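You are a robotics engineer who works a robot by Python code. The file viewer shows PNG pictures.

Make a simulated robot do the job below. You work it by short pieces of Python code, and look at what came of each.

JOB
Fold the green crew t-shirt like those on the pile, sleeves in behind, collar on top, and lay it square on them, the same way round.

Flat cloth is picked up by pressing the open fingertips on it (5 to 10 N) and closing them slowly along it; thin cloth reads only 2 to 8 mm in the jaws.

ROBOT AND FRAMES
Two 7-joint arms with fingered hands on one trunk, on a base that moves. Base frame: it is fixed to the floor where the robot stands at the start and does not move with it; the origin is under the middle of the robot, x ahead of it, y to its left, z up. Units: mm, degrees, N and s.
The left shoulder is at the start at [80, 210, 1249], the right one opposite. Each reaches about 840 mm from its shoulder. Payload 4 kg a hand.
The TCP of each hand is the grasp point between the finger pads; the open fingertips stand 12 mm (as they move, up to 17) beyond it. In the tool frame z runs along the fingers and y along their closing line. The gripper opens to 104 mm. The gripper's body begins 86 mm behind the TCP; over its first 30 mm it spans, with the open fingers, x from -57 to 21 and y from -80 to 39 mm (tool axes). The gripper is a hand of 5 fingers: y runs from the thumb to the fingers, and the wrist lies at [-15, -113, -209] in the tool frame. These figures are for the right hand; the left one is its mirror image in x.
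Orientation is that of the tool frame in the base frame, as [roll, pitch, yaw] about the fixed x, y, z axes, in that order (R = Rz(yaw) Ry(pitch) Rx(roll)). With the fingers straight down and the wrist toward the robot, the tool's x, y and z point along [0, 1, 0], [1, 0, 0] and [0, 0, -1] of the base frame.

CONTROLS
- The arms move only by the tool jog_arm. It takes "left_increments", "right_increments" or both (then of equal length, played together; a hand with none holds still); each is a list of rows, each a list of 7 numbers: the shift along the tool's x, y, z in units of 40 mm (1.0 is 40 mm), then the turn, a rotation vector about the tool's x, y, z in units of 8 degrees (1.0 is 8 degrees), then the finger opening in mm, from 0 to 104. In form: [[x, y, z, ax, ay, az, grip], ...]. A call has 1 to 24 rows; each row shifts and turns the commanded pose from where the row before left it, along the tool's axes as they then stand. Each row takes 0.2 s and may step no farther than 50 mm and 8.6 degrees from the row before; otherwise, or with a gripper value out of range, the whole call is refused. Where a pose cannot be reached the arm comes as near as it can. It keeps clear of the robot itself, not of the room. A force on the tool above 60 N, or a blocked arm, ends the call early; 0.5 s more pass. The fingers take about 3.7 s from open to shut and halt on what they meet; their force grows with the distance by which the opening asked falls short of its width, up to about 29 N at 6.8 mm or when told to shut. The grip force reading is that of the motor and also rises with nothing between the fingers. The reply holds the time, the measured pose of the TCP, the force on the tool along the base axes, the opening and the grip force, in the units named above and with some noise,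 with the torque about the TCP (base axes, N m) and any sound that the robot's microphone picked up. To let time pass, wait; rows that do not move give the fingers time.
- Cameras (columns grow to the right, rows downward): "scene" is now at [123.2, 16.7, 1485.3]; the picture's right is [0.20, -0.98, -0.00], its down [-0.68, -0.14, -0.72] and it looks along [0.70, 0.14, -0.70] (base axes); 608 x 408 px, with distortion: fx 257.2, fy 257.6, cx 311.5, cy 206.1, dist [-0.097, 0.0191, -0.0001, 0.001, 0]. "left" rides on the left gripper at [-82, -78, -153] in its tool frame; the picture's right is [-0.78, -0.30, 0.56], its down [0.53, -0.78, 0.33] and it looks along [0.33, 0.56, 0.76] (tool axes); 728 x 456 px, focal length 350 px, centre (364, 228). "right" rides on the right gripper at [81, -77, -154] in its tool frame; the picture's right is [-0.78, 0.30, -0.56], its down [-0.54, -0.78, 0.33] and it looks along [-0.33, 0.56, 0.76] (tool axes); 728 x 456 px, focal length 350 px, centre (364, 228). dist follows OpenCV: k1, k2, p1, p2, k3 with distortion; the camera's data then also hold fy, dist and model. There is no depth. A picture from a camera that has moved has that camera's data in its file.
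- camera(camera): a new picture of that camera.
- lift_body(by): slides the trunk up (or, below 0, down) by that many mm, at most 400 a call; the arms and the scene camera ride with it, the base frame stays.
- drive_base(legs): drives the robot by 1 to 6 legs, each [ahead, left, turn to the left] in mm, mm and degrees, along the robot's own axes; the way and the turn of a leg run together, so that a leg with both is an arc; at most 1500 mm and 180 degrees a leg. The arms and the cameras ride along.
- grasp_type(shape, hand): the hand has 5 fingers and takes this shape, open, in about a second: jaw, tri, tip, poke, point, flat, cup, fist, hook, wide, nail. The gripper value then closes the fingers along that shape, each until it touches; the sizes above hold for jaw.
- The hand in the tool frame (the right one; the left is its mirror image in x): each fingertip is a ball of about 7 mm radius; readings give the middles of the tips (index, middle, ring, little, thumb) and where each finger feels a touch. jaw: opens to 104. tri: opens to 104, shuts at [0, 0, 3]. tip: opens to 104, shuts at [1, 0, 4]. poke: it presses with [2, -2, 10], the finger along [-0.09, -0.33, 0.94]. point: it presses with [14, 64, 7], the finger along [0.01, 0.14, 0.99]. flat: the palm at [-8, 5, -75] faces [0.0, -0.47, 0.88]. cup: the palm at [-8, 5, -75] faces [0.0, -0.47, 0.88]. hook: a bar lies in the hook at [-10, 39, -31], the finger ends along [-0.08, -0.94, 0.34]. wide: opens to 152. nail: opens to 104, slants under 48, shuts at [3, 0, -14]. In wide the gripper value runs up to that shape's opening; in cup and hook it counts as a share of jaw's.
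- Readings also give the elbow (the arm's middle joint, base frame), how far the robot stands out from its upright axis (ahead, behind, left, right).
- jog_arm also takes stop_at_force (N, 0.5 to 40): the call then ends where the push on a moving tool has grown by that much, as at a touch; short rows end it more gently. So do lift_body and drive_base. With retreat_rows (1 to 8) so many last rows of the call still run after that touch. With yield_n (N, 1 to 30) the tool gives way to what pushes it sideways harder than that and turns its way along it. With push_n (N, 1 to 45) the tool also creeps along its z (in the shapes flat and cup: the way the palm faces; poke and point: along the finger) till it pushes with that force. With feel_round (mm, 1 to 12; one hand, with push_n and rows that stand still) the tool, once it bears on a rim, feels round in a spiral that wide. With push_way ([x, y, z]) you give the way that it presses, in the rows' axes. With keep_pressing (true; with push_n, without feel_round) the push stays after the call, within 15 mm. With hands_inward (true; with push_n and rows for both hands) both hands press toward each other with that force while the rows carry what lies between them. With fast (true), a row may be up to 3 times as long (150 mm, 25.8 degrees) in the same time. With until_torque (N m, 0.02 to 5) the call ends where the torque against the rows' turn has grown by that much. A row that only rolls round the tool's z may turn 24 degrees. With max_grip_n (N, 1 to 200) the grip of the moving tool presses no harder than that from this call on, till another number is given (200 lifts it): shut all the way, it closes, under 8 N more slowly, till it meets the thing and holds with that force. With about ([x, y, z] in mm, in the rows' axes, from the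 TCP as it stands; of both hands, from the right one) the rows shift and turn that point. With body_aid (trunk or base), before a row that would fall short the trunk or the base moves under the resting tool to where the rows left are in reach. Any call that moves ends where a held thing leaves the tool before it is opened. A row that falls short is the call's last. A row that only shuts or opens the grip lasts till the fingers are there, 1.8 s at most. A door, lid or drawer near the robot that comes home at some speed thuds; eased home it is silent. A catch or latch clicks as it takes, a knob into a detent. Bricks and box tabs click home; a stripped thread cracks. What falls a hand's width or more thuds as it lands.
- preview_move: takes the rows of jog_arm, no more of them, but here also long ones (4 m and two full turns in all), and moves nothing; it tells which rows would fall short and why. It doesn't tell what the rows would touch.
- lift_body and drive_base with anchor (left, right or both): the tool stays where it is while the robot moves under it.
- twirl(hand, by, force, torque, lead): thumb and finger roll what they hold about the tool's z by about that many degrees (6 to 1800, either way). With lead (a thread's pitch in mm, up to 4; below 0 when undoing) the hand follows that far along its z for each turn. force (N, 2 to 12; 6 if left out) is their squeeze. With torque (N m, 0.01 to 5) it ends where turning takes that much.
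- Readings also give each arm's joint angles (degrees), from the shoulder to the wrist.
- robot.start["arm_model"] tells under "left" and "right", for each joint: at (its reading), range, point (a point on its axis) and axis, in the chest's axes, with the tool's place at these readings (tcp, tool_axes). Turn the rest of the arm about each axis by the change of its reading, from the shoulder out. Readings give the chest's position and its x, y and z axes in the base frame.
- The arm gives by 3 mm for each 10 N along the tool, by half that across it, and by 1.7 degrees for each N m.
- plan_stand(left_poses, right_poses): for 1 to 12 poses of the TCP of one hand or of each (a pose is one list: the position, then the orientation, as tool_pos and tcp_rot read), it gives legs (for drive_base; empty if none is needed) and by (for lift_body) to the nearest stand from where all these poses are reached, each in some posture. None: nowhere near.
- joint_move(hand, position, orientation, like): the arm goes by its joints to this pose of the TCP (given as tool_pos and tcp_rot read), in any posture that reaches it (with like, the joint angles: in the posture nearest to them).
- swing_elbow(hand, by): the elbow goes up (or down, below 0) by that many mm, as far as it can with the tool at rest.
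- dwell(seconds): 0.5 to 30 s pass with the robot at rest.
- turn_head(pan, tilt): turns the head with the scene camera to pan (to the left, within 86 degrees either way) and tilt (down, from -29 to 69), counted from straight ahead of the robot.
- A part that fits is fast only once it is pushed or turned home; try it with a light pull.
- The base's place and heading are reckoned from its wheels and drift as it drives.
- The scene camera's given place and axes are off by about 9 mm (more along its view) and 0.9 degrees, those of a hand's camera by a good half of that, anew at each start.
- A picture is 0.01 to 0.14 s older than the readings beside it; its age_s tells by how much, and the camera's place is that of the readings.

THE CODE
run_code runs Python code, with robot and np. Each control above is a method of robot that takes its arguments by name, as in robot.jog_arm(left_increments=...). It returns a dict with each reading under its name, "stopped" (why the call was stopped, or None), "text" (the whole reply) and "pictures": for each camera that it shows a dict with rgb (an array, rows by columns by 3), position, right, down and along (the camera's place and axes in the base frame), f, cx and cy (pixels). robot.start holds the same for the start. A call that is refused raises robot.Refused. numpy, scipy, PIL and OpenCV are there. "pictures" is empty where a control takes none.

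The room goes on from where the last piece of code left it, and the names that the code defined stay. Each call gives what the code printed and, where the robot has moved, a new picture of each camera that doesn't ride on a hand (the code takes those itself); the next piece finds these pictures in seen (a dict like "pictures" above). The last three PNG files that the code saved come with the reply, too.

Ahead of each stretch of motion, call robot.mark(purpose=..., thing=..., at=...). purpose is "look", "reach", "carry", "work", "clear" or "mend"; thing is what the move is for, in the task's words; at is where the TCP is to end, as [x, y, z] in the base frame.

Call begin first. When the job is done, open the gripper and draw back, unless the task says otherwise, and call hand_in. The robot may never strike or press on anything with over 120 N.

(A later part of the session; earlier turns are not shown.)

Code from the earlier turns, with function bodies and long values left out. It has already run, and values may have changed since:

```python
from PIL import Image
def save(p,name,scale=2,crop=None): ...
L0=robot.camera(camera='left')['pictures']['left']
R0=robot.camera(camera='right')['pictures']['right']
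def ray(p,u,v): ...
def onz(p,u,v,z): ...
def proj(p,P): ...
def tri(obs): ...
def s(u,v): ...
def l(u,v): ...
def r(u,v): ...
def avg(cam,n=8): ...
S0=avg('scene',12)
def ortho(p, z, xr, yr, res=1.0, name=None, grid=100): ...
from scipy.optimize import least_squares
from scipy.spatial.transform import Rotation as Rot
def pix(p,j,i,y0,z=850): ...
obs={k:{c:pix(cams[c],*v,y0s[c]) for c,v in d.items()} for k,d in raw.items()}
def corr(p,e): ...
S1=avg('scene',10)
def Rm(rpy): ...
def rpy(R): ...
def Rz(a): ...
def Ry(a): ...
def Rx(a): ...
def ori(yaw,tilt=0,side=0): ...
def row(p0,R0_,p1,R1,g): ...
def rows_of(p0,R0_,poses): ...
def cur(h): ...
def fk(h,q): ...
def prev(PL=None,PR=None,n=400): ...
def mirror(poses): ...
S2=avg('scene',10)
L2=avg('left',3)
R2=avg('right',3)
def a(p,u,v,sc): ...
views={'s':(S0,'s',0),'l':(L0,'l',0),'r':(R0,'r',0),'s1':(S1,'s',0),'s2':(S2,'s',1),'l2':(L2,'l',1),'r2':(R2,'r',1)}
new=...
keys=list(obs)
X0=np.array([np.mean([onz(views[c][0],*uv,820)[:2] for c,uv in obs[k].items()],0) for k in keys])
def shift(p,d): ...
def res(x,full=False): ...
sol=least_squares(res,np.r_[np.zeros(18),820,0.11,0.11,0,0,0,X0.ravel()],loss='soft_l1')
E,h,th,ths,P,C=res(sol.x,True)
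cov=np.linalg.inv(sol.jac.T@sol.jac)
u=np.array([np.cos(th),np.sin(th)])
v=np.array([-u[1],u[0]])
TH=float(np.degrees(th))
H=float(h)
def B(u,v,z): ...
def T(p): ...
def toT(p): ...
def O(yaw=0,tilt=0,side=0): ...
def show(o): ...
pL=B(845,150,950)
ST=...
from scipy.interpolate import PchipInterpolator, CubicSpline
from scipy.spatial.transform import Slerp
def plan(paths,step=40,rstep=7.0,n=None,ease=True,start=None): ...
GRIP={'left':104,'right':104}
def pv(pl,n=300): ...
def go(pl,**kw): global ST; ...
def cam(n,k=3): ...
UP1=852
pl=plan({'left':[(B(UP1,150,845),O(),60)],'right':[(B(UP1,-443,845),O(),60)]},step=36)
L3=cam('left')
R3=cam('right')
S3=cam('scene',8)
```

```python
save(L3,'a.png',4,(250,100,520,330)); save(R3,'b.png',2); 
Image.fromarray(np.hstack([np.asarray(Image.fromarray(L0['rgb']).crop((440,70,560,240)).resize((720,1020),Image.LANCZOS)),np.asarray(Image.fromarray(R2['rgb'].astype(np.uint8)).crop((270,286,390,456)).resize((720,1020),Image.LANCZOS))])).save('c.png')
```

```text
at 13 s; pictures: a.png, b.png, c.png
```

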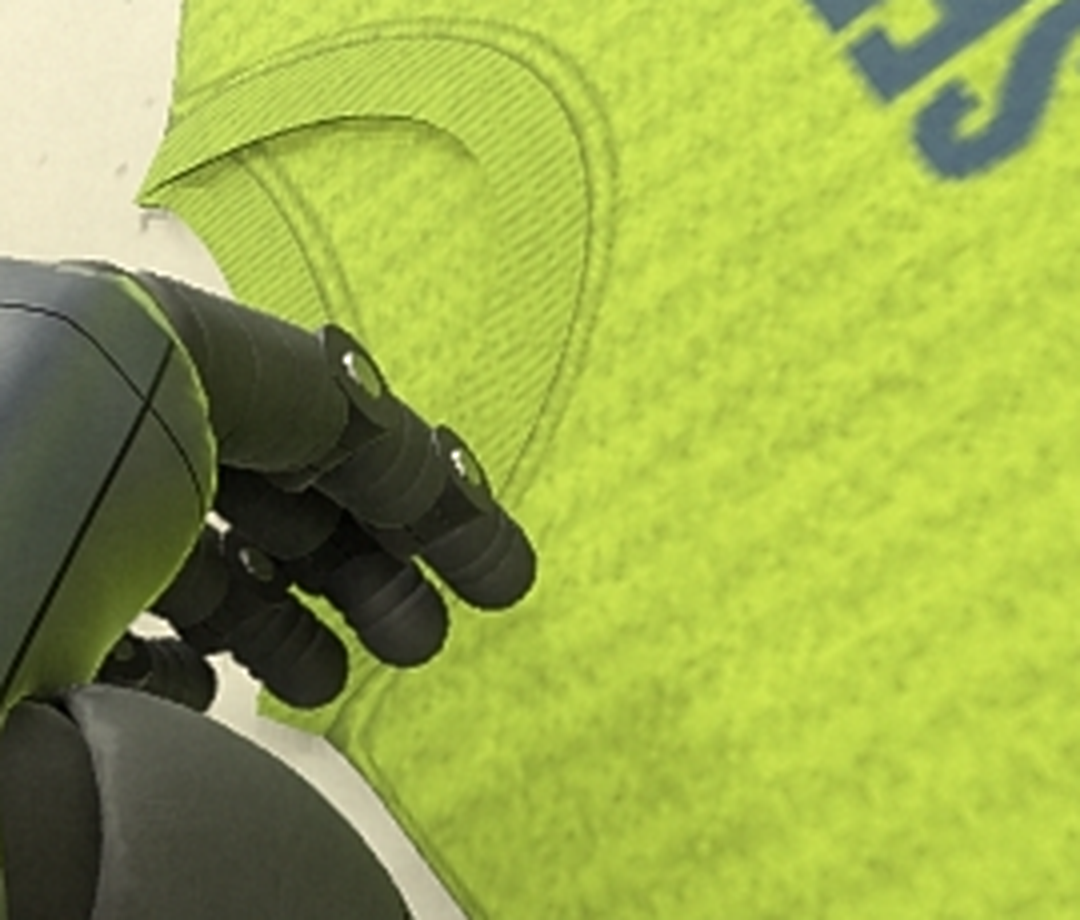

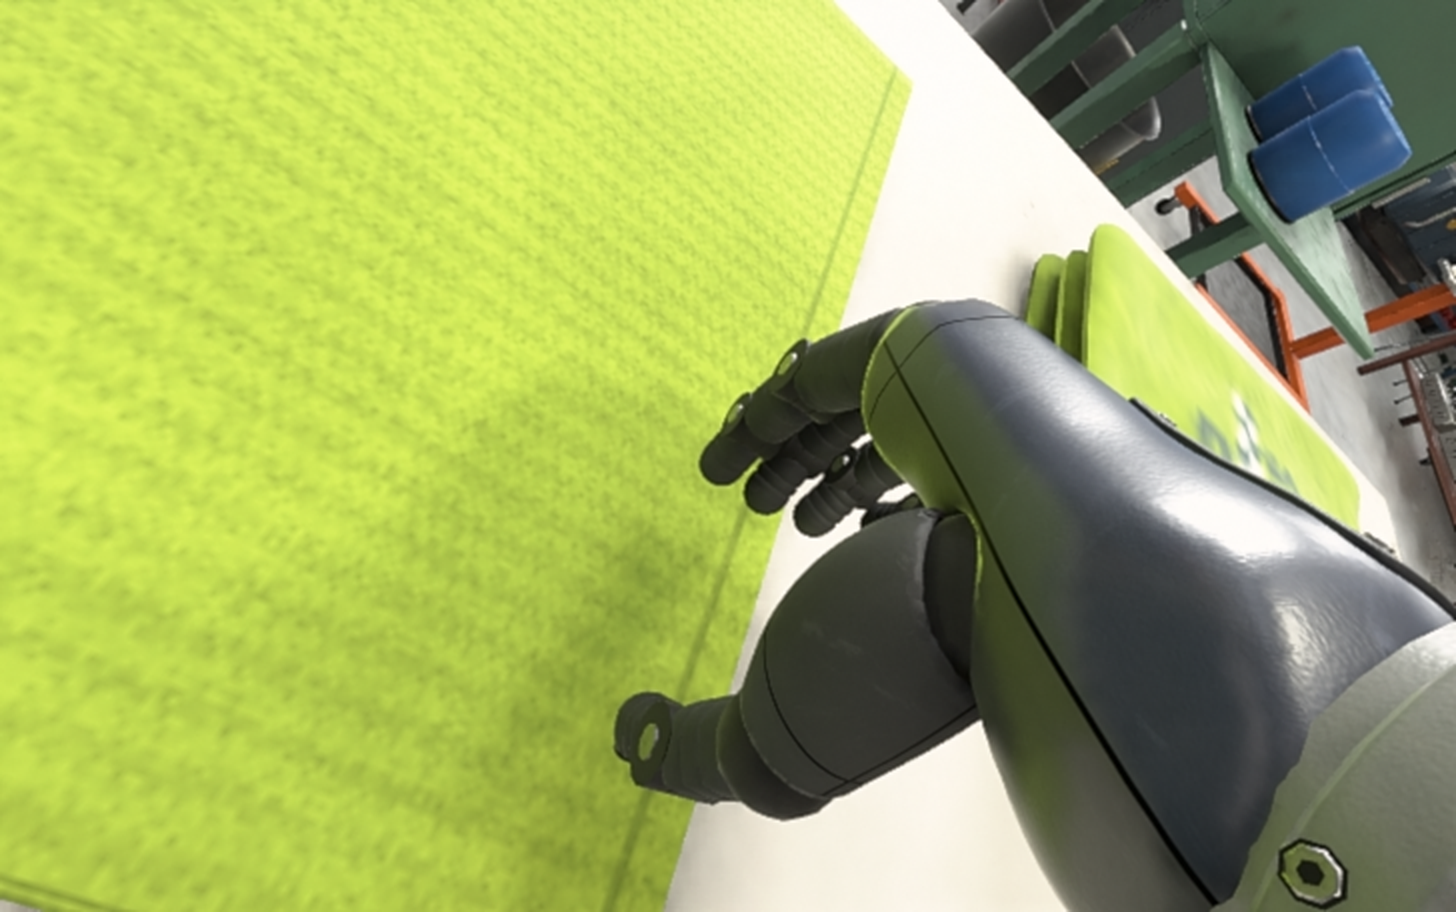

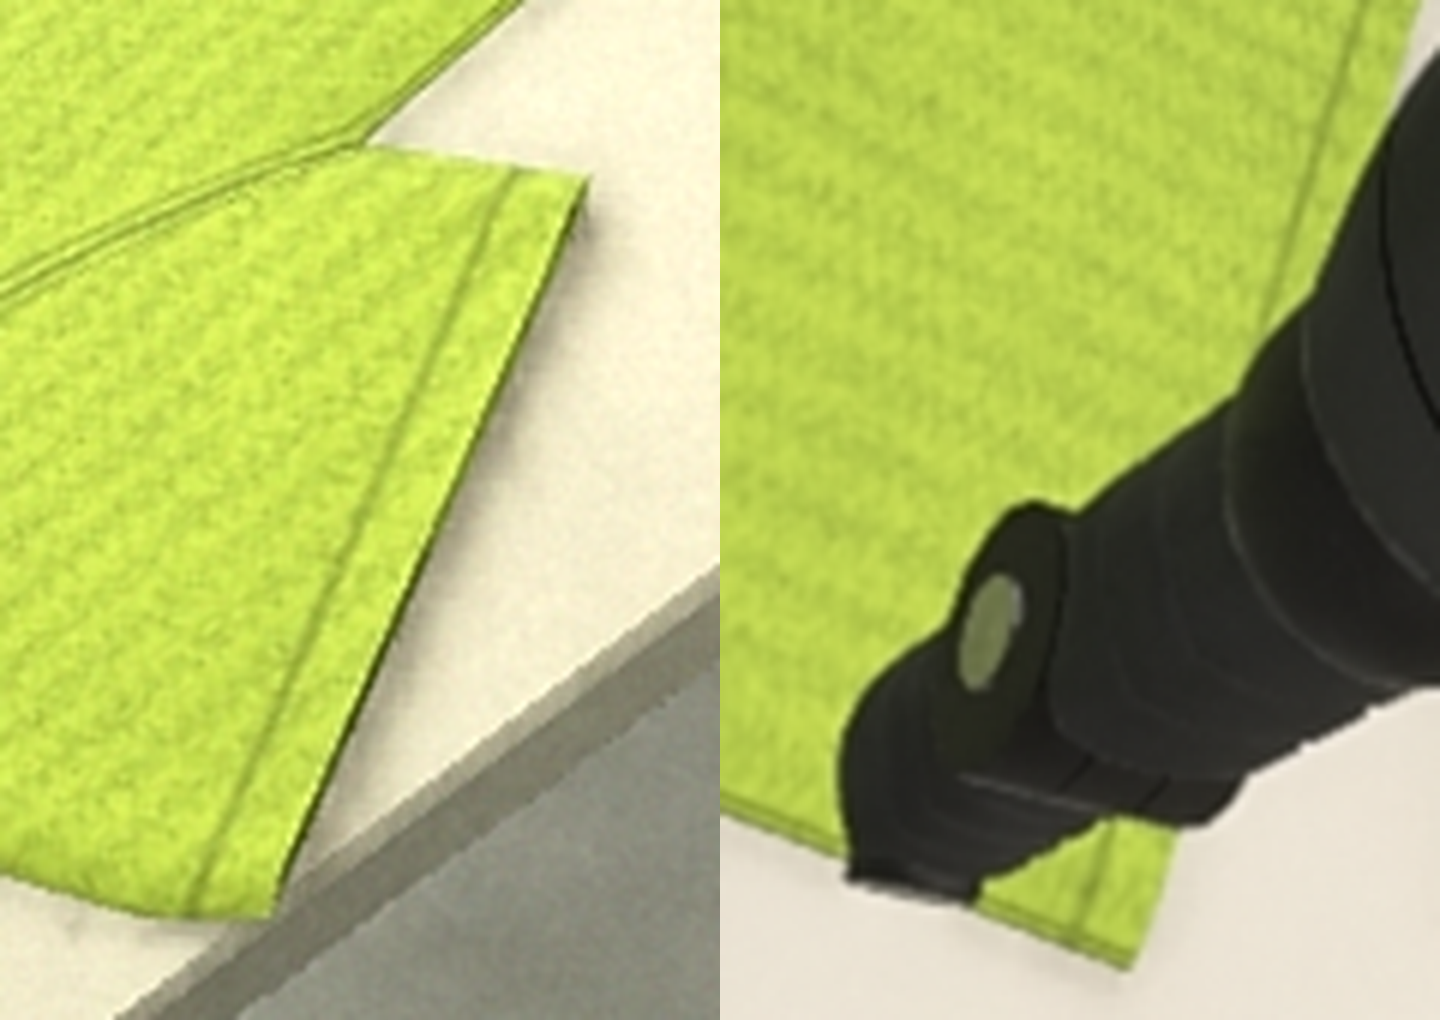

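```python
robot.mark(purpose='reach',thing='green crew t-shirt',at=list(B(UP1,150,818)))
rw=[[0,0,0.25,0,0,0,60],[0,0,0.15,0,0,0,60]]+[[0,0,0,0,0,0,60]]*7
ST=robot.jog_arm(left_increments=rw,right_increments=rw,push_n=8)
show(ST); print(ST['text'])
```

```text
left T [852.8 149.8 813.3] rot [179.6, 0.1, 96.5] F [ 1.3 -0.6  9.3] gap 60.5 grip 0.2 elbow [444. 218. 989.] q [74.7, 30.9, -82.1, 88.7, 24.6, -55.9, 9.9]
right T [ 851.7 -443.1  813. ] rot [179.7, 0.0, 96.8] F [-0.3 -0.1  9.3] gap 59.5 grip 0.1 elbow [ 457. -566. 1039.] q [74.2, 45.4, -96.3, 87.8, 31.0, -48.9, 24.1]
t 14.8 stopped None chest [ 340. -143. 1248.] [353.1, -102.4, 6.0]
['left_mean force: [1.75, 0.03, 5.16]', 'right_mean force: [-0.28, -0.55, 4.85]', "left joints allow a turn about the tool's z of: [160.0, -180.0]", "right joints allow a turn about the tool's z of: [180.0, -150.0]"]
time: 14.8
left_tool_pos: [830.2, 245.8, 813.3]
left_tcp_rot: [179.6, 0.1, 96.5]
left_force: [1.4, -0.4, 9.3]
left_mean force: [1.75, 0.03, 5.16]
left_torque: [-0.29, 0.49, 0.15]
left_finger_gap: 60.5
left_grip_force: 0.2
left_shape: jaw
left_fingertips: [[-5.6, 37.3, 3.8], [11.1, 37.2, 4.3], [26.8, 38.5, -0.6], [43.0, 40.0, -12.2], [0.2, -37.9, 2.5]]
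left_joint angles: [74.7, 30.9, -82.1, 88.7, 24.6, -55.9, 9.9]
left_elbow: [416.0, 267.0, 989.0]
right_tool_pos: [896.6, -343.4, 813.0]
right_tcp_rot: [179.7, 0.0, 96.8]
right_force: [-0.3, -0.1, 9.3]
right_mean force: [-0.28, -0.55, 4.85]
right_torque: [0.26, -0.12, 0.15]
right_finger_gap: 59.5
right_grip_force: 0.1
right_shape: jaw
right_fingertips: [[6.5, 36.5, 3.7], [-11.1, 36.0, 3.6], [-26.9, 38.4, 0.7], [-42.8, 39.8, -11.8], [0.1, -38.4, 3.5]]
right_joint angles: [74.2, 45.4, -96.3, 87.8, 31.0, -48.9, 24.1]
right_elbow: [518.0, -510.0, 1039.0]
left joints allow a turn about the tool's z of: [160.0, -180.0]
right joints allow a turn about the tool's z of: [180.0, -150.0]
trunk travel left (down, up): [-624.0, 216.0]
robot x, y, heading: [353.1, -102.4, 6.0]
stands out: [580.0, 270.0, 430.0, 500.0]
chest position: [354.3, -103.2, 1248.2]
chest axes: [[0.9942, 0.1071, -0.0001], [-0.1071, 0.9942, 0.0002], [0.0001, -0.0002, 1.0]]
head pan, tilt: [-4.0, 62.1]
at 15 s; pictures: scene
```

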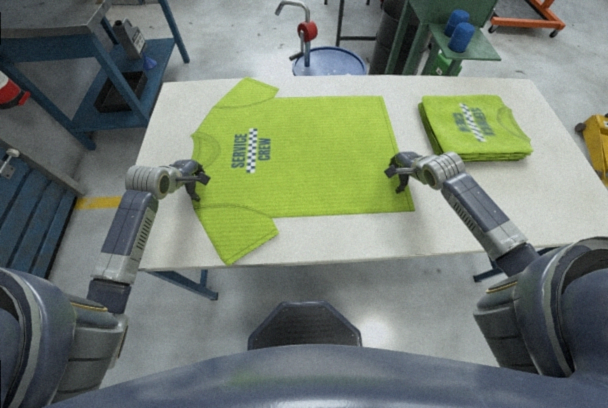

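```python
H=801.
def pinch(hands,g0,F=8):
    global ST
    gs=list(np.arange(g0-4,0,-4.))+[0,0,0]
    rw=[[0,0,0,0,0,0,float(g)] for g in gs]
    ST=robot.jog_arm(**{h+'_increments':rw for h in hands},push_n=F)
    for h in hands: GRIP[h]=0
    show(ST)
robot.mark(purpose='work',thing='green crew t-shirt',at=list(B(UP1,150,813)))
pinch(('left','right'),60)
L4=cam('left',1); R4=cam('right',1)
save(L4,'a.png',1.5); save(R4,'b.png',1.5)
print(ST['left_fingertips'],ST['right_fingertips'])
```

```text
left T [853.2 148.5 812.6] rot [179.2, 0.1, 96.4] F [ 1.1 -1.4  8.5] gap 7.0 grip 28.8 elbow [442. 216. 988.] q [74.9, 30.4, -82.2, 88.6, 24.5, -55.3, 9.6]
right T [ 852.  -444.1  812.9] rot [179.6, 0.0, 96.7] F [-0.  -1.2  8.8] gap 5.8 grip 29.2 elbow [ 457. -566. 1039.] q [74.2, 45.3, -96.1, 87.7, 30.9, -48.9, 24.0]
t 22.7 stopped None chest [ 340. -143. 1248.] [353.0, -102.4, 6.0]
['left_mean force: [2.07, -1.05, 7.63]', 'right_mean force: [0.37, -0.54, 7.76]', "left joints allow a turn about the tool's z of: [160.0, -170.0]", "right joints allow a turn about the tool's z of: [180.0, -150.0]"]
[[-1.0, 12.0, 2.7], [12.0, 9.9, 3.3], [27.3, 7.1, 0.6], [42.2, 6.9, -12.2], [0.0, -4.7, 1.2]] [[11.3, 10.6, 3.4], [-10.2, 11.2, 4.4], [-27.0, 6.4, 1.3], [-42.6, 8.2, -12.1], [3.9, -4.7, 0.8]]
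at 23 s; pictures: scene, a.png, b.png
```

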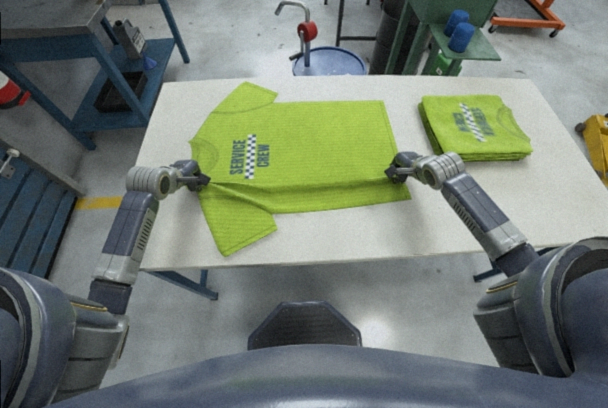

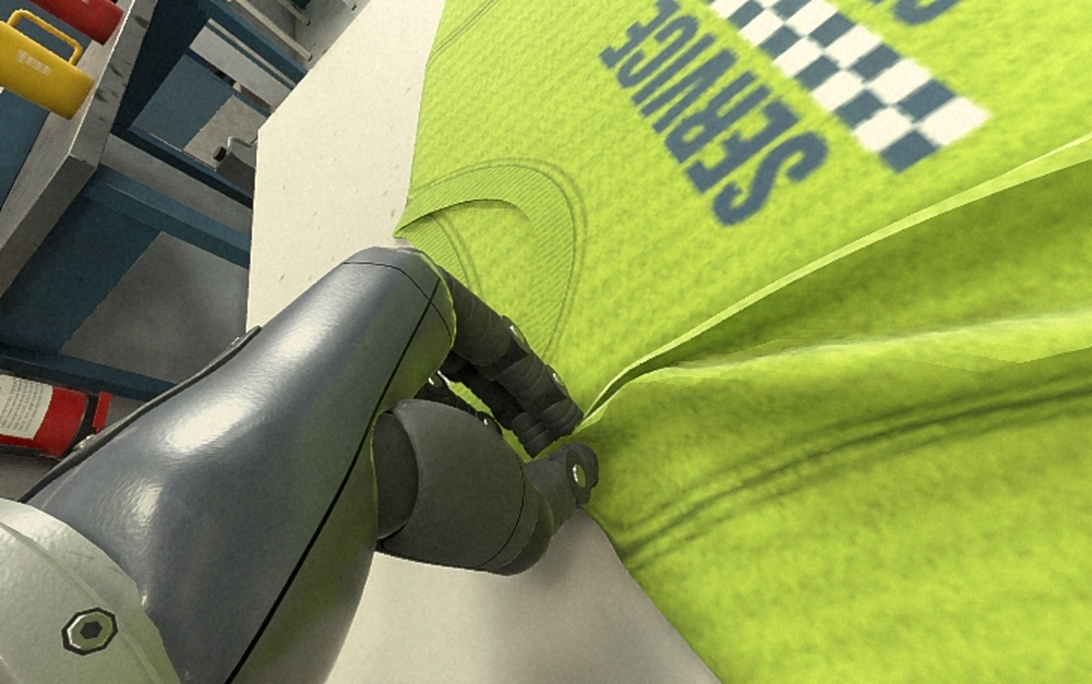

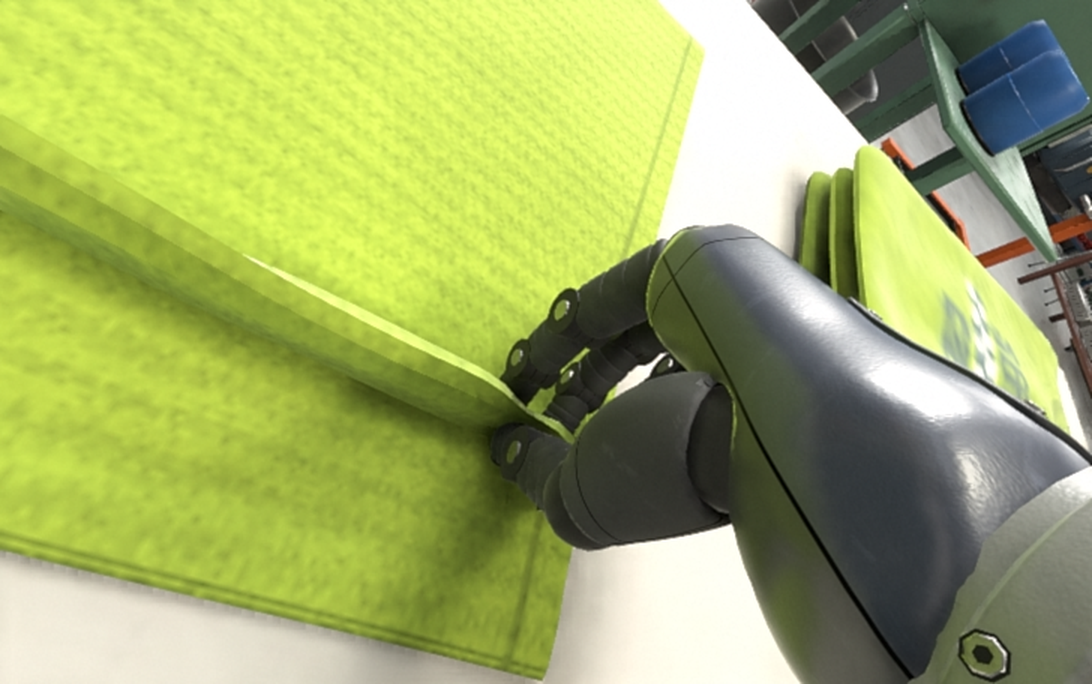

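```python
VL,VR=149,-444
def both(keys,g=0): return {'left':[(B(u,VL,z),O(0,t),g) for u,z,t in keys],'right':[(B(u,VR,z),O(0,t),g) for u,z,t in keys]}
for ub,tl in ((590,30),(570,30),(590,40),(570,20)):
    full=plan(both([(848,960,4),(780,1130,14),(680,1270,24),(ub,1310,tl),(700,1190,24),(900,990,12),(1100,825,5)]),step=100,rstep=20,ease=False)
    print(ub,tl,len(full['left']),pv(full))
robot.mark(purpose='work',thing='green crew t-shirt',at=list(B(590,VL,1310)))
go(plan(both([(848,980,5)]),step=26))
L4=cam('left',1); R4=cam('right',1)
save(L4,'a.png',1.5); save(R4,'b.png',1.5); save(cam('scene',4),'c.png',4,(100,50,500,300))
```

```text
590 30 14 left hand would fall short: row 7, 8, 9, 10, 11, 12, 13, 14 (row 7: the arm would meet the robot's body; short by 3.0 mm and 0.0 degrees; the last pose is in reach with the trunk moved by -50.0 mm; with body_aid the robot looks for a place from which the rows are in reach) | right hand would fall short: row 14 (row 14: joint 4 at its end (1 is at the shoulder); short by 6.0 mm and 0.0 degrees; the last pose is in reach with the trunk moved by -50.0 mm; with body_aid the robot looks for a place from which the rows are in reach)
570 30 14 left hand would fall short: row 8, 9, 10, 11, 12, 13, 14 (row 8: the arm would meet the robot's body; short by 115.0 mm and 3.0 degrees; the last pose is in reach with the trunk moved by -50.0 mm; with body_aid the robot looks for a place from which the rows are in reach) | right hand would fall short: row 14 (row 14: joint 4 at its end (1 is at the shoulder); short by 6.0 mm and 0.0 degrees; the last pose is in reach with the trunk moved by -50.0 mm; with body_aid the robot looks for a place from which the rows are in reach)
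590 40 14 left hand would fall short: row 6, 7, 8, 9, 10, 11, 12, 13, 14 (row 6: the arm would meet the robot's body; short by 43.0 mm and 5.0 degrees; the last pose is in reach with the trunk moved by -50.0 mm; with body_aid the robot looks for a place from which the rows are in reach) | right hand would fall short: row 14 (row 14: joint 4 at its end (1 is at the shoulder); short by 6.0 mm and 0.0 degrees; the last pose is in reach with the trunk moved by -50.0 mm; with body_aid the robot looks for a place from which the rows are in reach)
570 20 14 left hand would fall short: row 8, 9, 10, 11, 12, 13, 14 (row 8: the arm would meet the robot's body; short by 83.0 mm and 1.0 degrees; the last pose is in reach with the trunk moved by -50.0 mm; with body_aid the robot looks for a place from which the rows are in reach) | right hand would fall short: row 14 (row 14: joint 4 at its end (1 is at the shoulder); short by 6.0 mm and 0.0 degrees; the last pose is in reach with the trunk moved by -50.0 mm; with body_aid the robot looks for a place from which the rows are in reach)
left T [849.7 149.2 974. ] rot [175.9, -0.3, 96.4] F [ 0.8 -0.8 -2.2] gap 4.3 grip 29.2 elbow [ 477.  262. 1027.] q [69.3, 43.9, -69.3, 107.8, 33.8, -77.7, 17.2]
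right T [ 848.7 -443.8  975.1] rot [175.7, -0.2, 96.5] F [ 0.1  0.3 -0.6] gap 3.8 grip 29.4 elbow [ 468. -604. 1091.] q [74.0, 58.7, -82.8, 106.9, 42.6, -67.6, 28.1]
t 25.8 stopped None chest [ 343. -143. 1248.] [353.1, -102.4, 6.0]
["left joints allow a turn about the tool's z of: [190.0, -70.0]", "right joints allow a turn about the tool's z of: [70.0, -190.0]"]
at 26 s; pictures: scene, a.png, b.png, c.png
```

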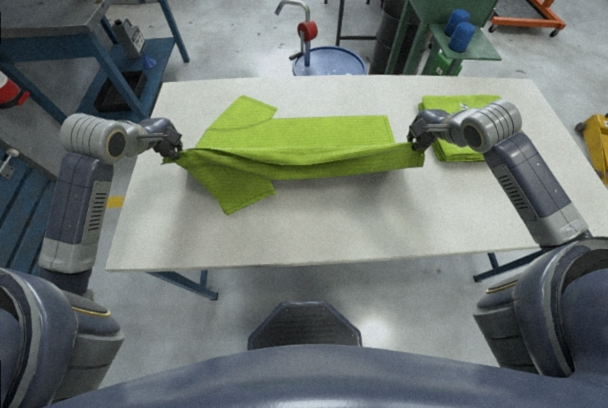

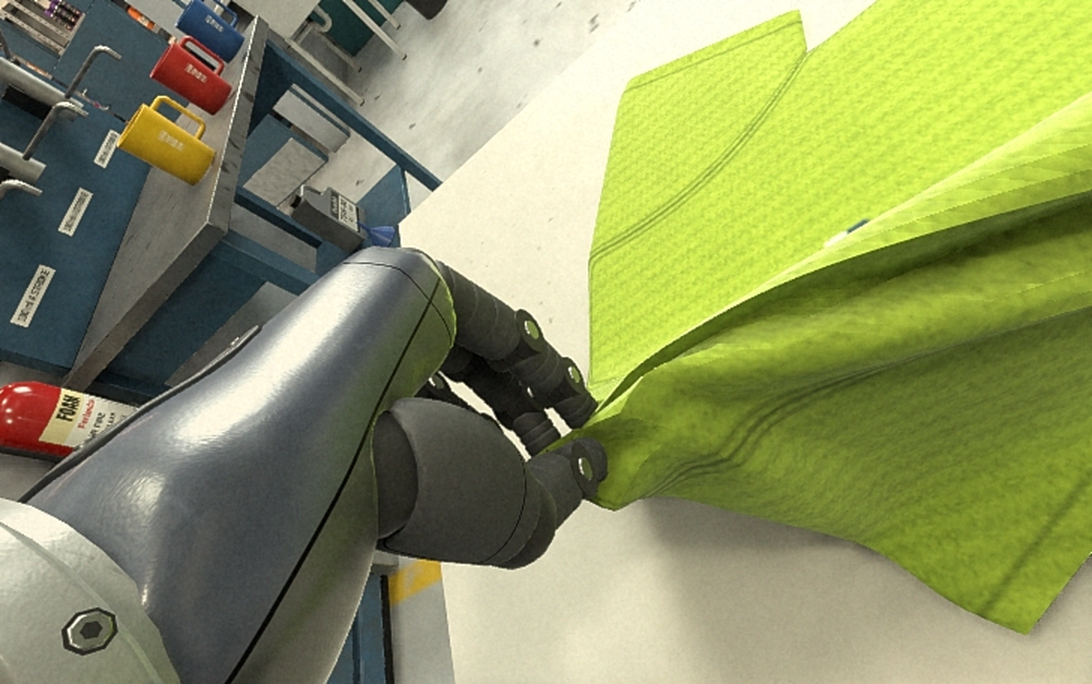

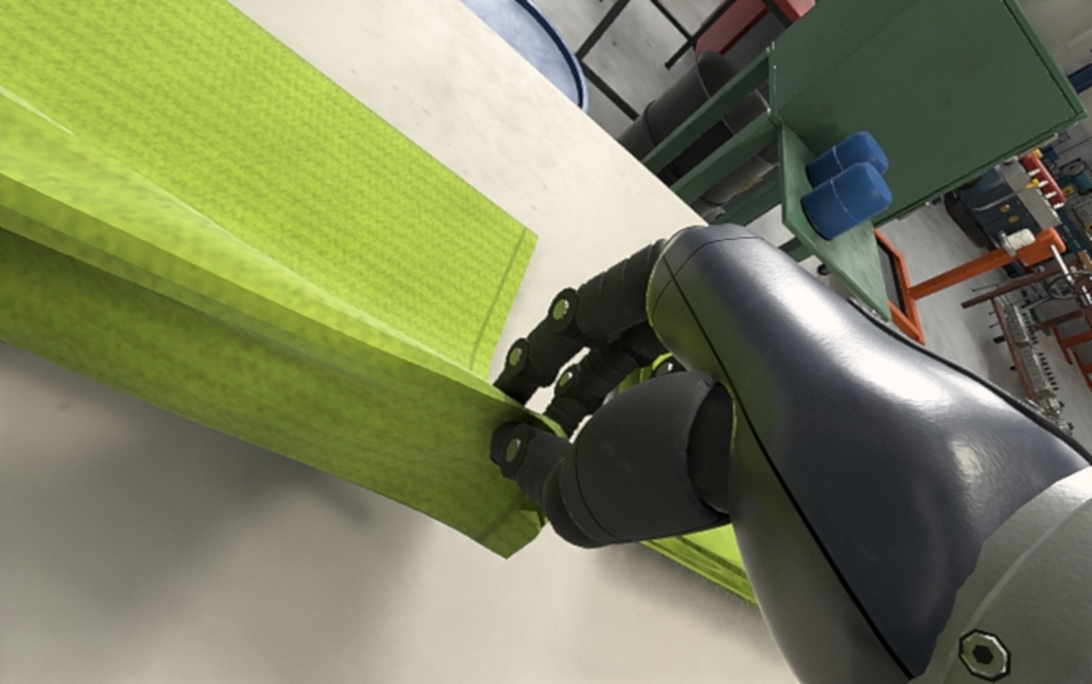

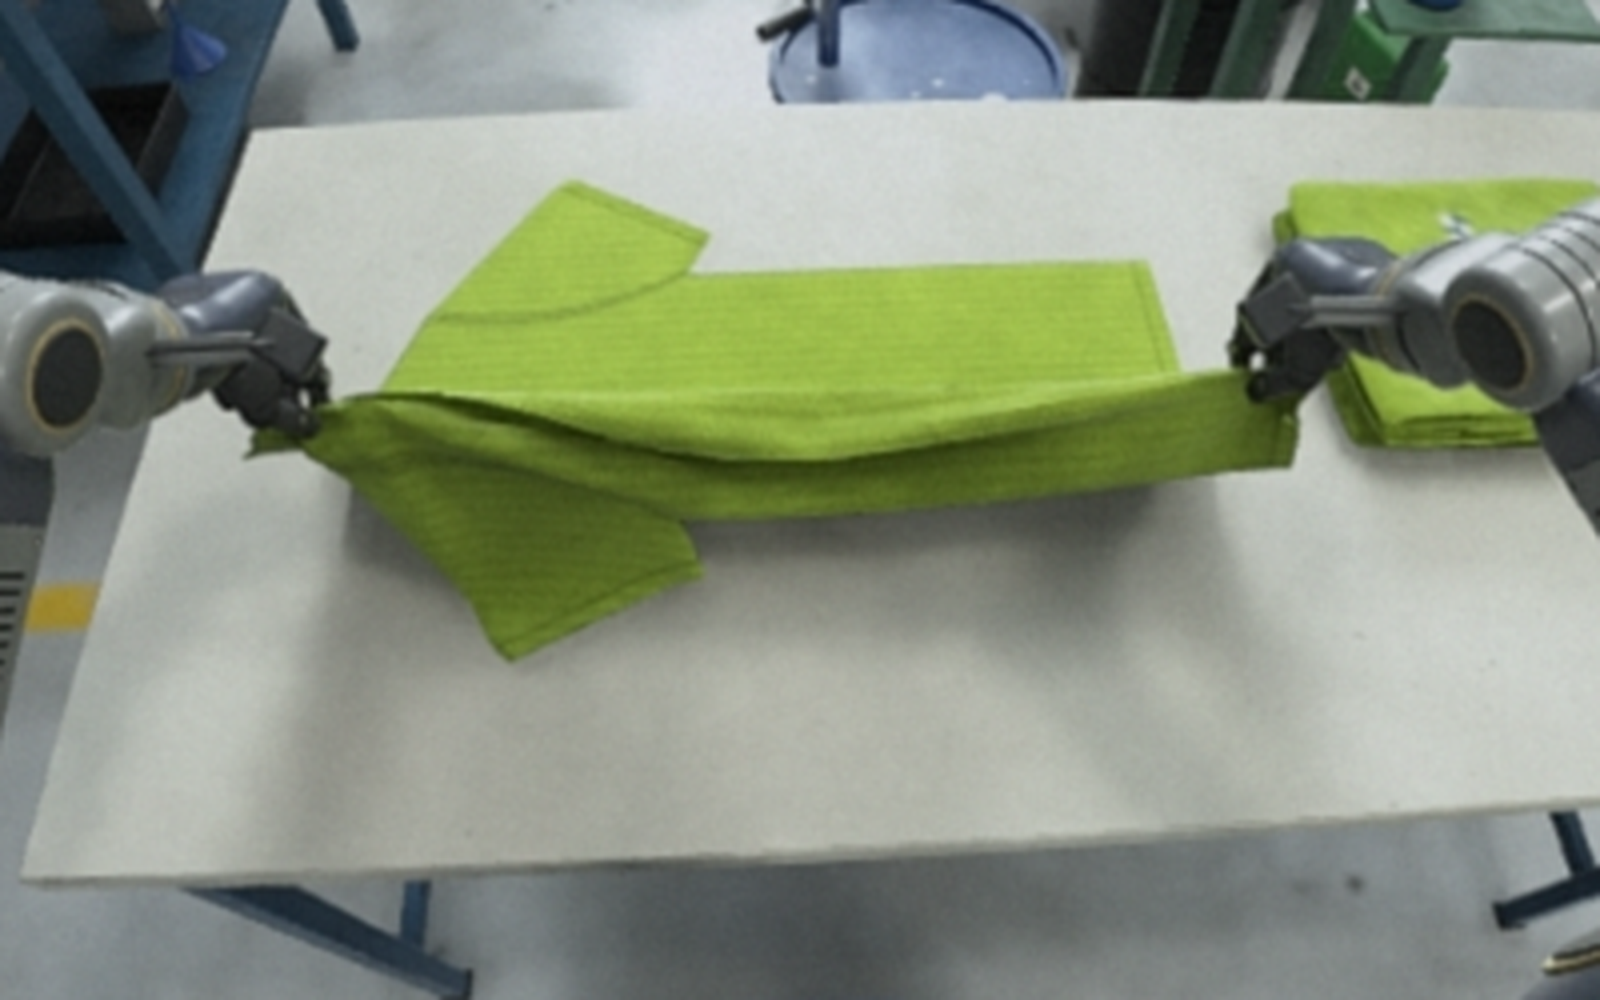

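```python
def both(keys,g=0,dz=0): return {'left':[(B(k[0],VL,k[1]+dz),O(-(k[3] if len(k)>3 else 0),k[2]),g) for k in keys],'right':[(B(k[0],VR,k[1]+dz),O((k[3] if len(k)>3 else 0),k[2]),g) for k in keys]}
for dz in (0,60,110):
  for ub,tl,yw in ((595,25,0),(595,15,0),(595,30,15),(595,20,25),(620,25,0)):
    full=plan(both([(790,1130,tl*.5,yw*.4),(690,1270,tl*.85,yw*.8),(ub,1305,tl,yw),(700,1190,tl*.8,yw*.7),(900,990,10,0),(1105,825,5,0)],dz=dz),step=70,rstep=20,ease=False)
    print(dz,ub,tl,yw,len(full['left']),pv(full,135))
```

```text
0 595 25 0 17 left hand would fall short: row 8, 9, 10, 11, 12, 13, 14, 15, 16, 17 (row 8: the arm would meet the robot's body; short by 33.0 mm and  | right hand would fall short: row 17 (row 17: joint 4 at its end (1 is at the shoulder); short by 7.0 mm and 0.0 degrees; the last pose 
0 595 15 0 17 left hand would fall short: row 17 (row 17: joint 4 at its end (1 is at the shoulder); short by 3.0 mm and 0.0 degrees; the last pose i | right hand would fall short: row 17 (row 17: joint 4 at its end (1 is at the shoulder); short by 7.0 mm and 0.0 degrees; the last pose 
0 595 30 15 17 left hand would fall short: row 17 (row 17: joint 4 at its end (1 is at the shoulder); short by 3.0 mm and 0.0 degrees; the last pose i | right hand would fall short: row 17 (row 17: joint 4 at its end (1 is at the shoulder); short by 8.0 mm and 0.0 degrees; the last pose 
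0 595 20 25 17 left hand would fall short: row 17 (row 17: joint 4 at its end (1 is at the shoulder); short by 3.0 mm and 0.0 degrees; the last pose i | right hand would fall short: row 17 (row 17: joint 4 at its end (1 is at the shoulder); short by 8.0 mm and 0.0 degrees; the last pose 
0 620 25 0 17 left hand would fall short: row 17 (row 17: joint 4 at its end (1 is at the shoulder); short by 3.0 mm and 0.0 degrees; the last pose i | right hand would fall short: row 17 (row 17: joint 4 at its end (1 is at the shoulder); short by 7.0 mm and 0.0 degrees; the last pose 
60 595 25 0 18 every row is in reach
60 595 15 0 18 left hand would fall short: row 7, 8 (row 7: the arm would meet the robot's body; short by 20.0 mm and 0.0 degrees; another posture of  | right hand would fall short: row 7 (row 7: the arm would meet the robot's body; short by 9.0 mm and 0.0 degrees; another posture of the
60 595 30 15 18 every row is in reach
60 595 20 25 18 every row is in reach
60 620 25 0 18 every row is in reach
110 595 25 0 19 left hand would fall short: row 7, 8, 9 (row 7: the arm would meet the robot's body; short by 20.0 mm and 1.0 degrees; another posture  | right hand would fall short: row 7, 8, 9 (row 7: the arm would meet the robot's body; short by 21.0 mm and 1.0 degrees; another posture
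110 595 15 0 19 left hand would fall short: row 6, 7, 8, 9, 10 (row 6: the arm would meet the robot's body; short by 9.0 mm and 0.0 degrees; another po | right hand would fall short: row 7, 8, 9, 10 (row 7: the arm would meet the robot's body; short by 62.0 mm and 2.0 degrees; another pos
110 595 30 15 19 every row is in reach
110 595 20 25 19 every row is in reach
110 620 25 0 18 left hand would fall short: row 7, 8, 9 (row 7: the arm would meet the robot's body; short by 33.0 mm and 2.0 degrees; another posture  | right hand would fall short: row 7, 8 (row 7: the arm would meet the robot's body; short by 35.0 mm and 2.0 degrees; another posture of
at 26 s; pictures: scene
```

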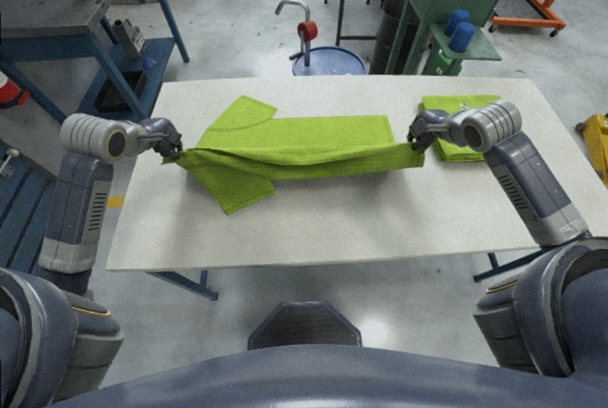

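```python
pl=plan(both([(800,1130,11,6),(700,1270,19,12),(598,1305,23,16)]),step=27)
print(len(pl['left']),pv(pl))
if 'every row' in pv(pl):
    go(pl)
    L4=cam('left',1); R4=cam('right',1)
    save(L4,'a.png',1.5); save(R4,'b.png',1.5); save(cam('scene',4),'c.png',2.5)
```

```text
20 every row is in reach
left T [ 596.1  149.7 1304.4] rot [156.6, -0.2, 80.9] F [ 2.  -1.5 -2.5] gap 2.9 grip 28.9 elbow [ 403.  361. 1190.] q [93.9, 82.3, -1.7, 123.2, 118.6, -107.6, 24.5]
right T [ 595.9 -441.5 1303.9] rot [157.0, 0.4, 112.1] F [-0.4  1.1  0.1] gap 3.0 grip 29.1 elbow [ 373. -645. 1190.] q [98.2, 82.4, -6.1, 122.5, 119.7, -103.5, 20.5]
t 30.9 stopped None chest [ 341. -142. 1249.] [353.1, -102.4, 6.0]
["left joints allow a turn about the tool's z of: [100.0, -50.0]", "right joints allow a turn about the tool's z of: [50.0, -100.0]"]
at 33 s; pictures: scene, a.png, b.png, c.png
```

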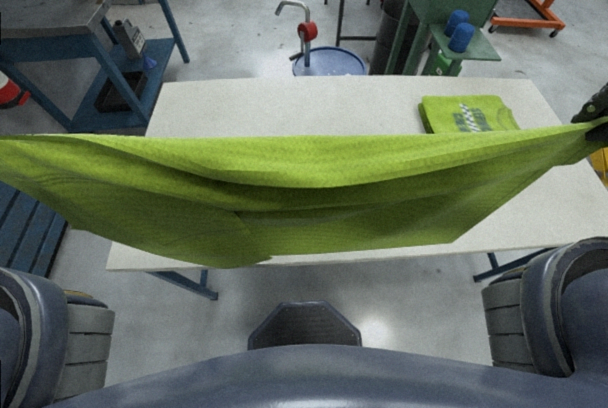

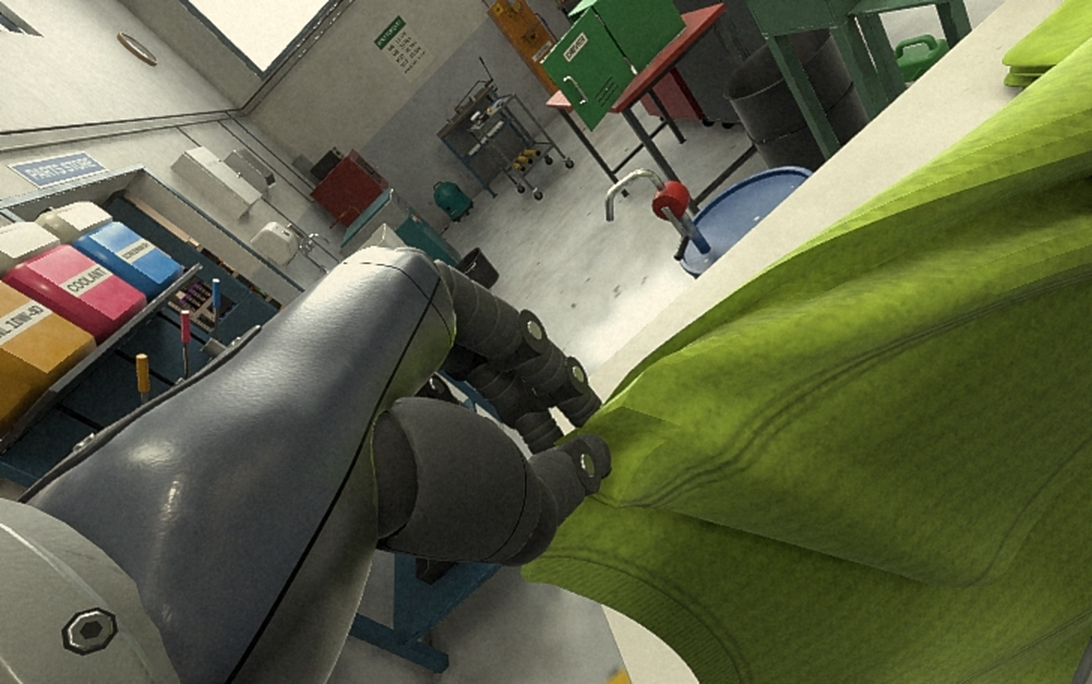

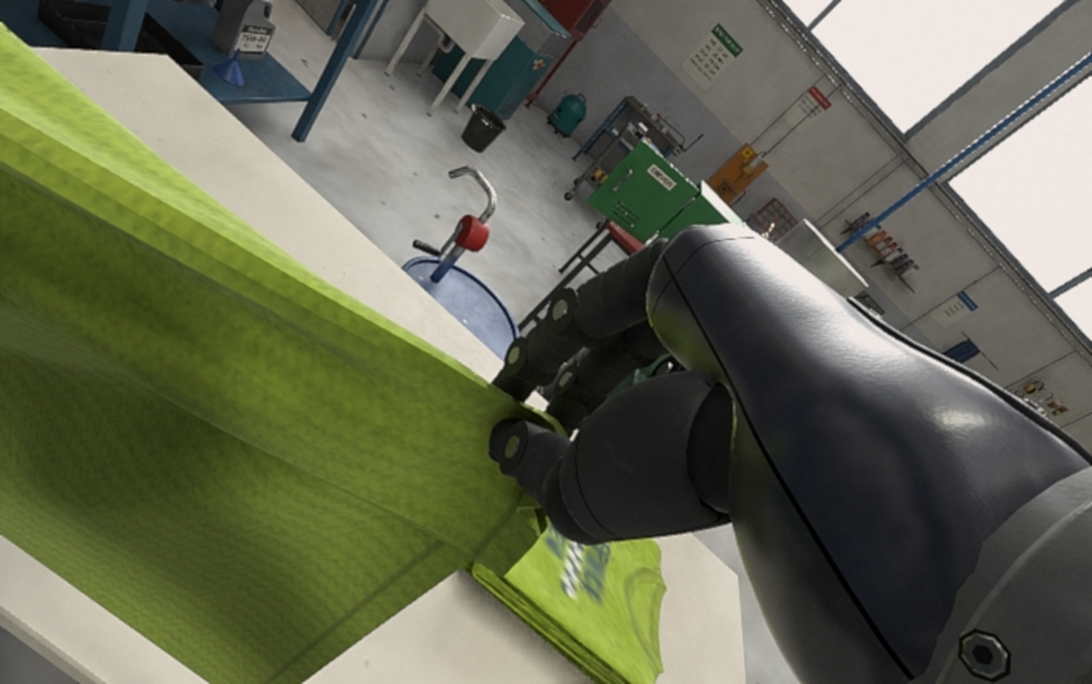

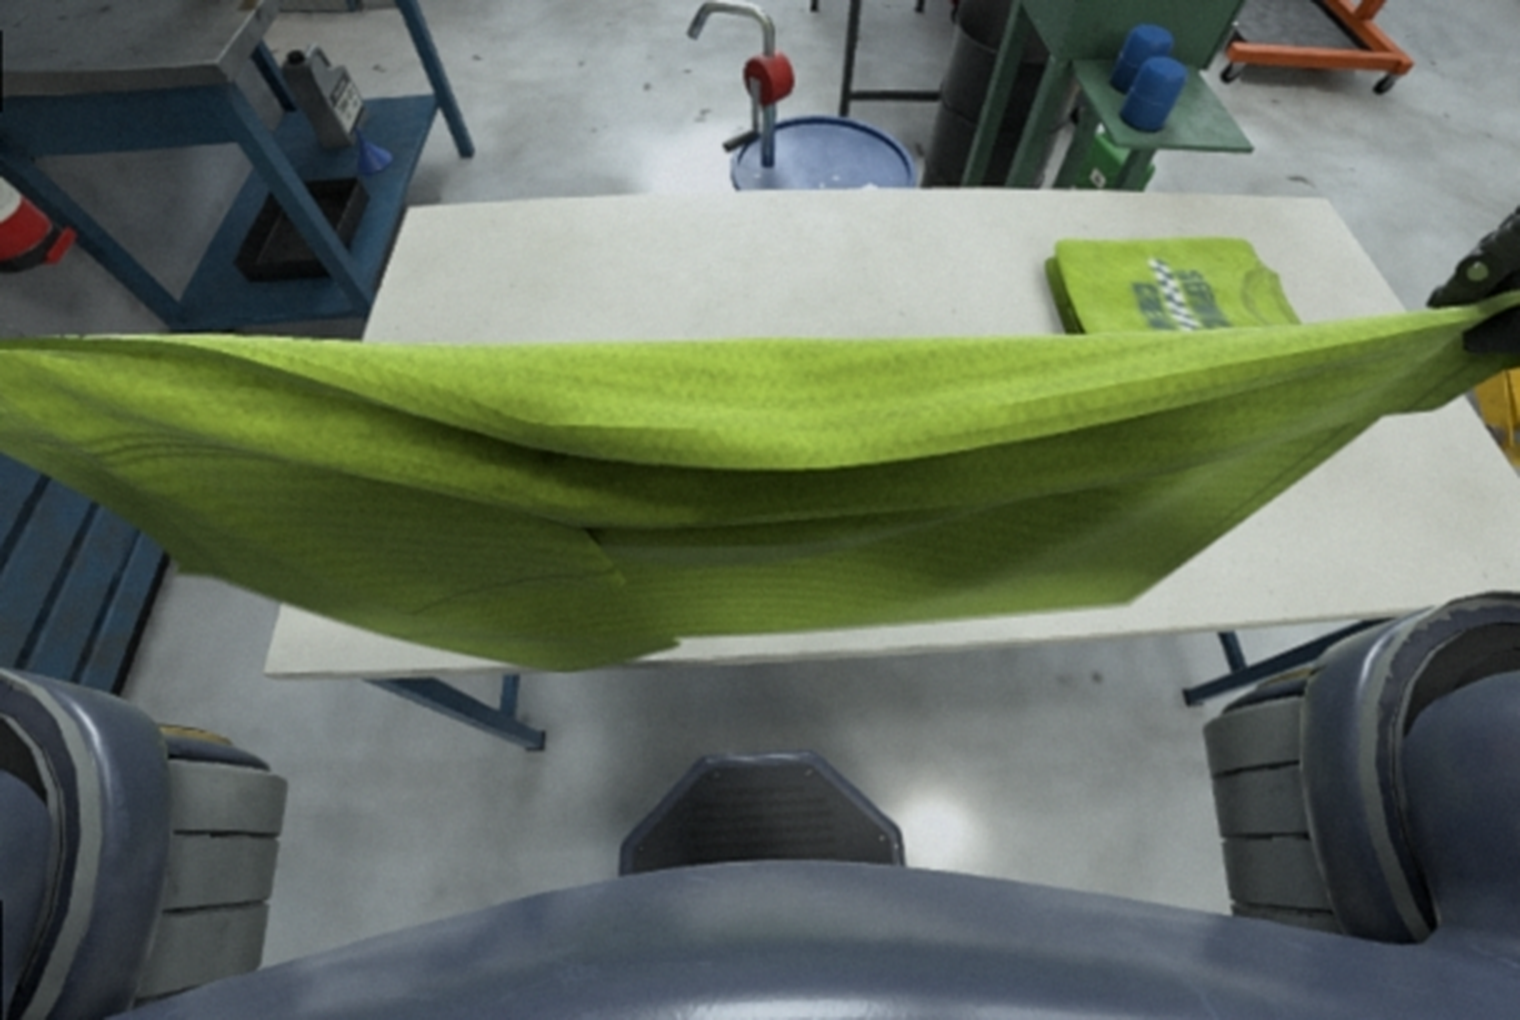

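```python
S5=cam('scene',4)
def onu(p,px,py,u):
    o,d=ray(p,px,py); return o+d*(u-o[0])/d[0]
for n,q in dict(tip=(570,668),sb=(680,645),hem=(1128,602),mid=(850,620),Ntip=(410,612),Nsb=(625,585),Nap=(585,530)).items():
    print(n,onu(S5,*a(None,*q,2.5),596).round(0),onu(S5,*a(None,*q,2.5),610).round(0))
VL,VR=151,-445
keys1=[(730,H+400,16,10),(825,H+340,12,6),(950,H+238,8,2),(1058,H+120,5,0),(1104,H+55,5,0),(1120,H+24,5,0)]
pl=plan(both(keys1,dz=90),step=30)
print(len(pl['left']),pv(pl))
```

```text
tip [596.  32. 850.] [610.  47. 796.]
sb [596. -82. 913.] [610. -76. 864.]
hem [ 596. -464.  963.] [ 610. -493.  918.]
mid [ 596. -225.  960.] [ 610. -232.  916.]
Ntip [ 596.  101. 1025.] [610. 124. 986.]
Nsb [ 596.  -63. 1061.] [ 610.  -55. 1025.]
Nap [ 596.  -57. 1145.] [ 610.  -49. 1117.]
26 ref the rows must be a list of 1 to 24 entries
at 33 s; pictures: none, as the robot has not moved
```

```python
pl=plan(both([(586,1280,21,18)]),step=14,ease=False)
keys1=[(700,H+378,17,12),(825,H+335,12,6),(950,H+238,8,2),(1058,H+120,5,0),(1104,H+55,5,0),(1120,H+24,5,0)]
chk=plan(both([(586,1280,21,18)]+[(k[0],k[1]+90,k[2],k[3]) for k in keys1]),step=45,ease=False)
print(pv(pl),len(chk['left']),pv(chk))
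if 'every row' in pv(chk):
    robot.mark(purpose='work',thing='green crew t-shirt',at=list(B(1120,VL,H+24)))
    go(pl)
    ST=robot.lift_body(by=-90); show(ST)
    save(cam('scene',4),'c.png',2.5)
```

```text
every row is in reach 17 every row is in reach
left T [ 586.3  150.  1279.5] rot [159.0, 0.4, 78.5] F [ 1.2 -3.3  0.3] gap 2.9 grip 29.3 elbow [ 399.  355. 1166.] q [94.6, 77.7, -2.2, 125.1, 121.2, -109.7, 22.0]
right T [ 585.7 -445.4 1279.7] rot [158.9, -0.3, 114.5] F [-1.5  1.  -0.5] gap 3.0 grip 29.3 elbow [ 373. -638. 1163.] q [98.4, 77.1, -6.2, 123.9, 121.5, -106.5, 17.3]
t 34.2 stopped None chest [ 341. -143. 1249.] [353.1, -102.4, 6.0]
["left joints allow a turn about the tool's z of: [100.0, -30.0]", "right joints allow a turn about the tool's z of: [40.0, -100.0]"]
left T [ 585.5  149.8 1190.9] rot [159.0, 0.4, 78.5] F [-0.  -2.1 -2.3] gap 2.9 grip 28.7 elbow [ 399.  355. 1077.] q [94.7, 77.9, -2.1, 125.0, 121.3, -109.7, 22.1]
right T [ 585.7 -445.2 1190.4] rot [158.9, -0.3, 114.9] F [-1.5  0.5 -0.4] gap 3.0 grip 28.9 elbow [ 371. -637. 1073.] q [98.6, 77.0, -6.6, 123.8, 121.7, -106.2, 16.7]
t 36.0 stopped None chest [ 341. -143. 1160.] [353.1, -102.4, 6.0]
at 37 s; pictures: scene, c.png
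```

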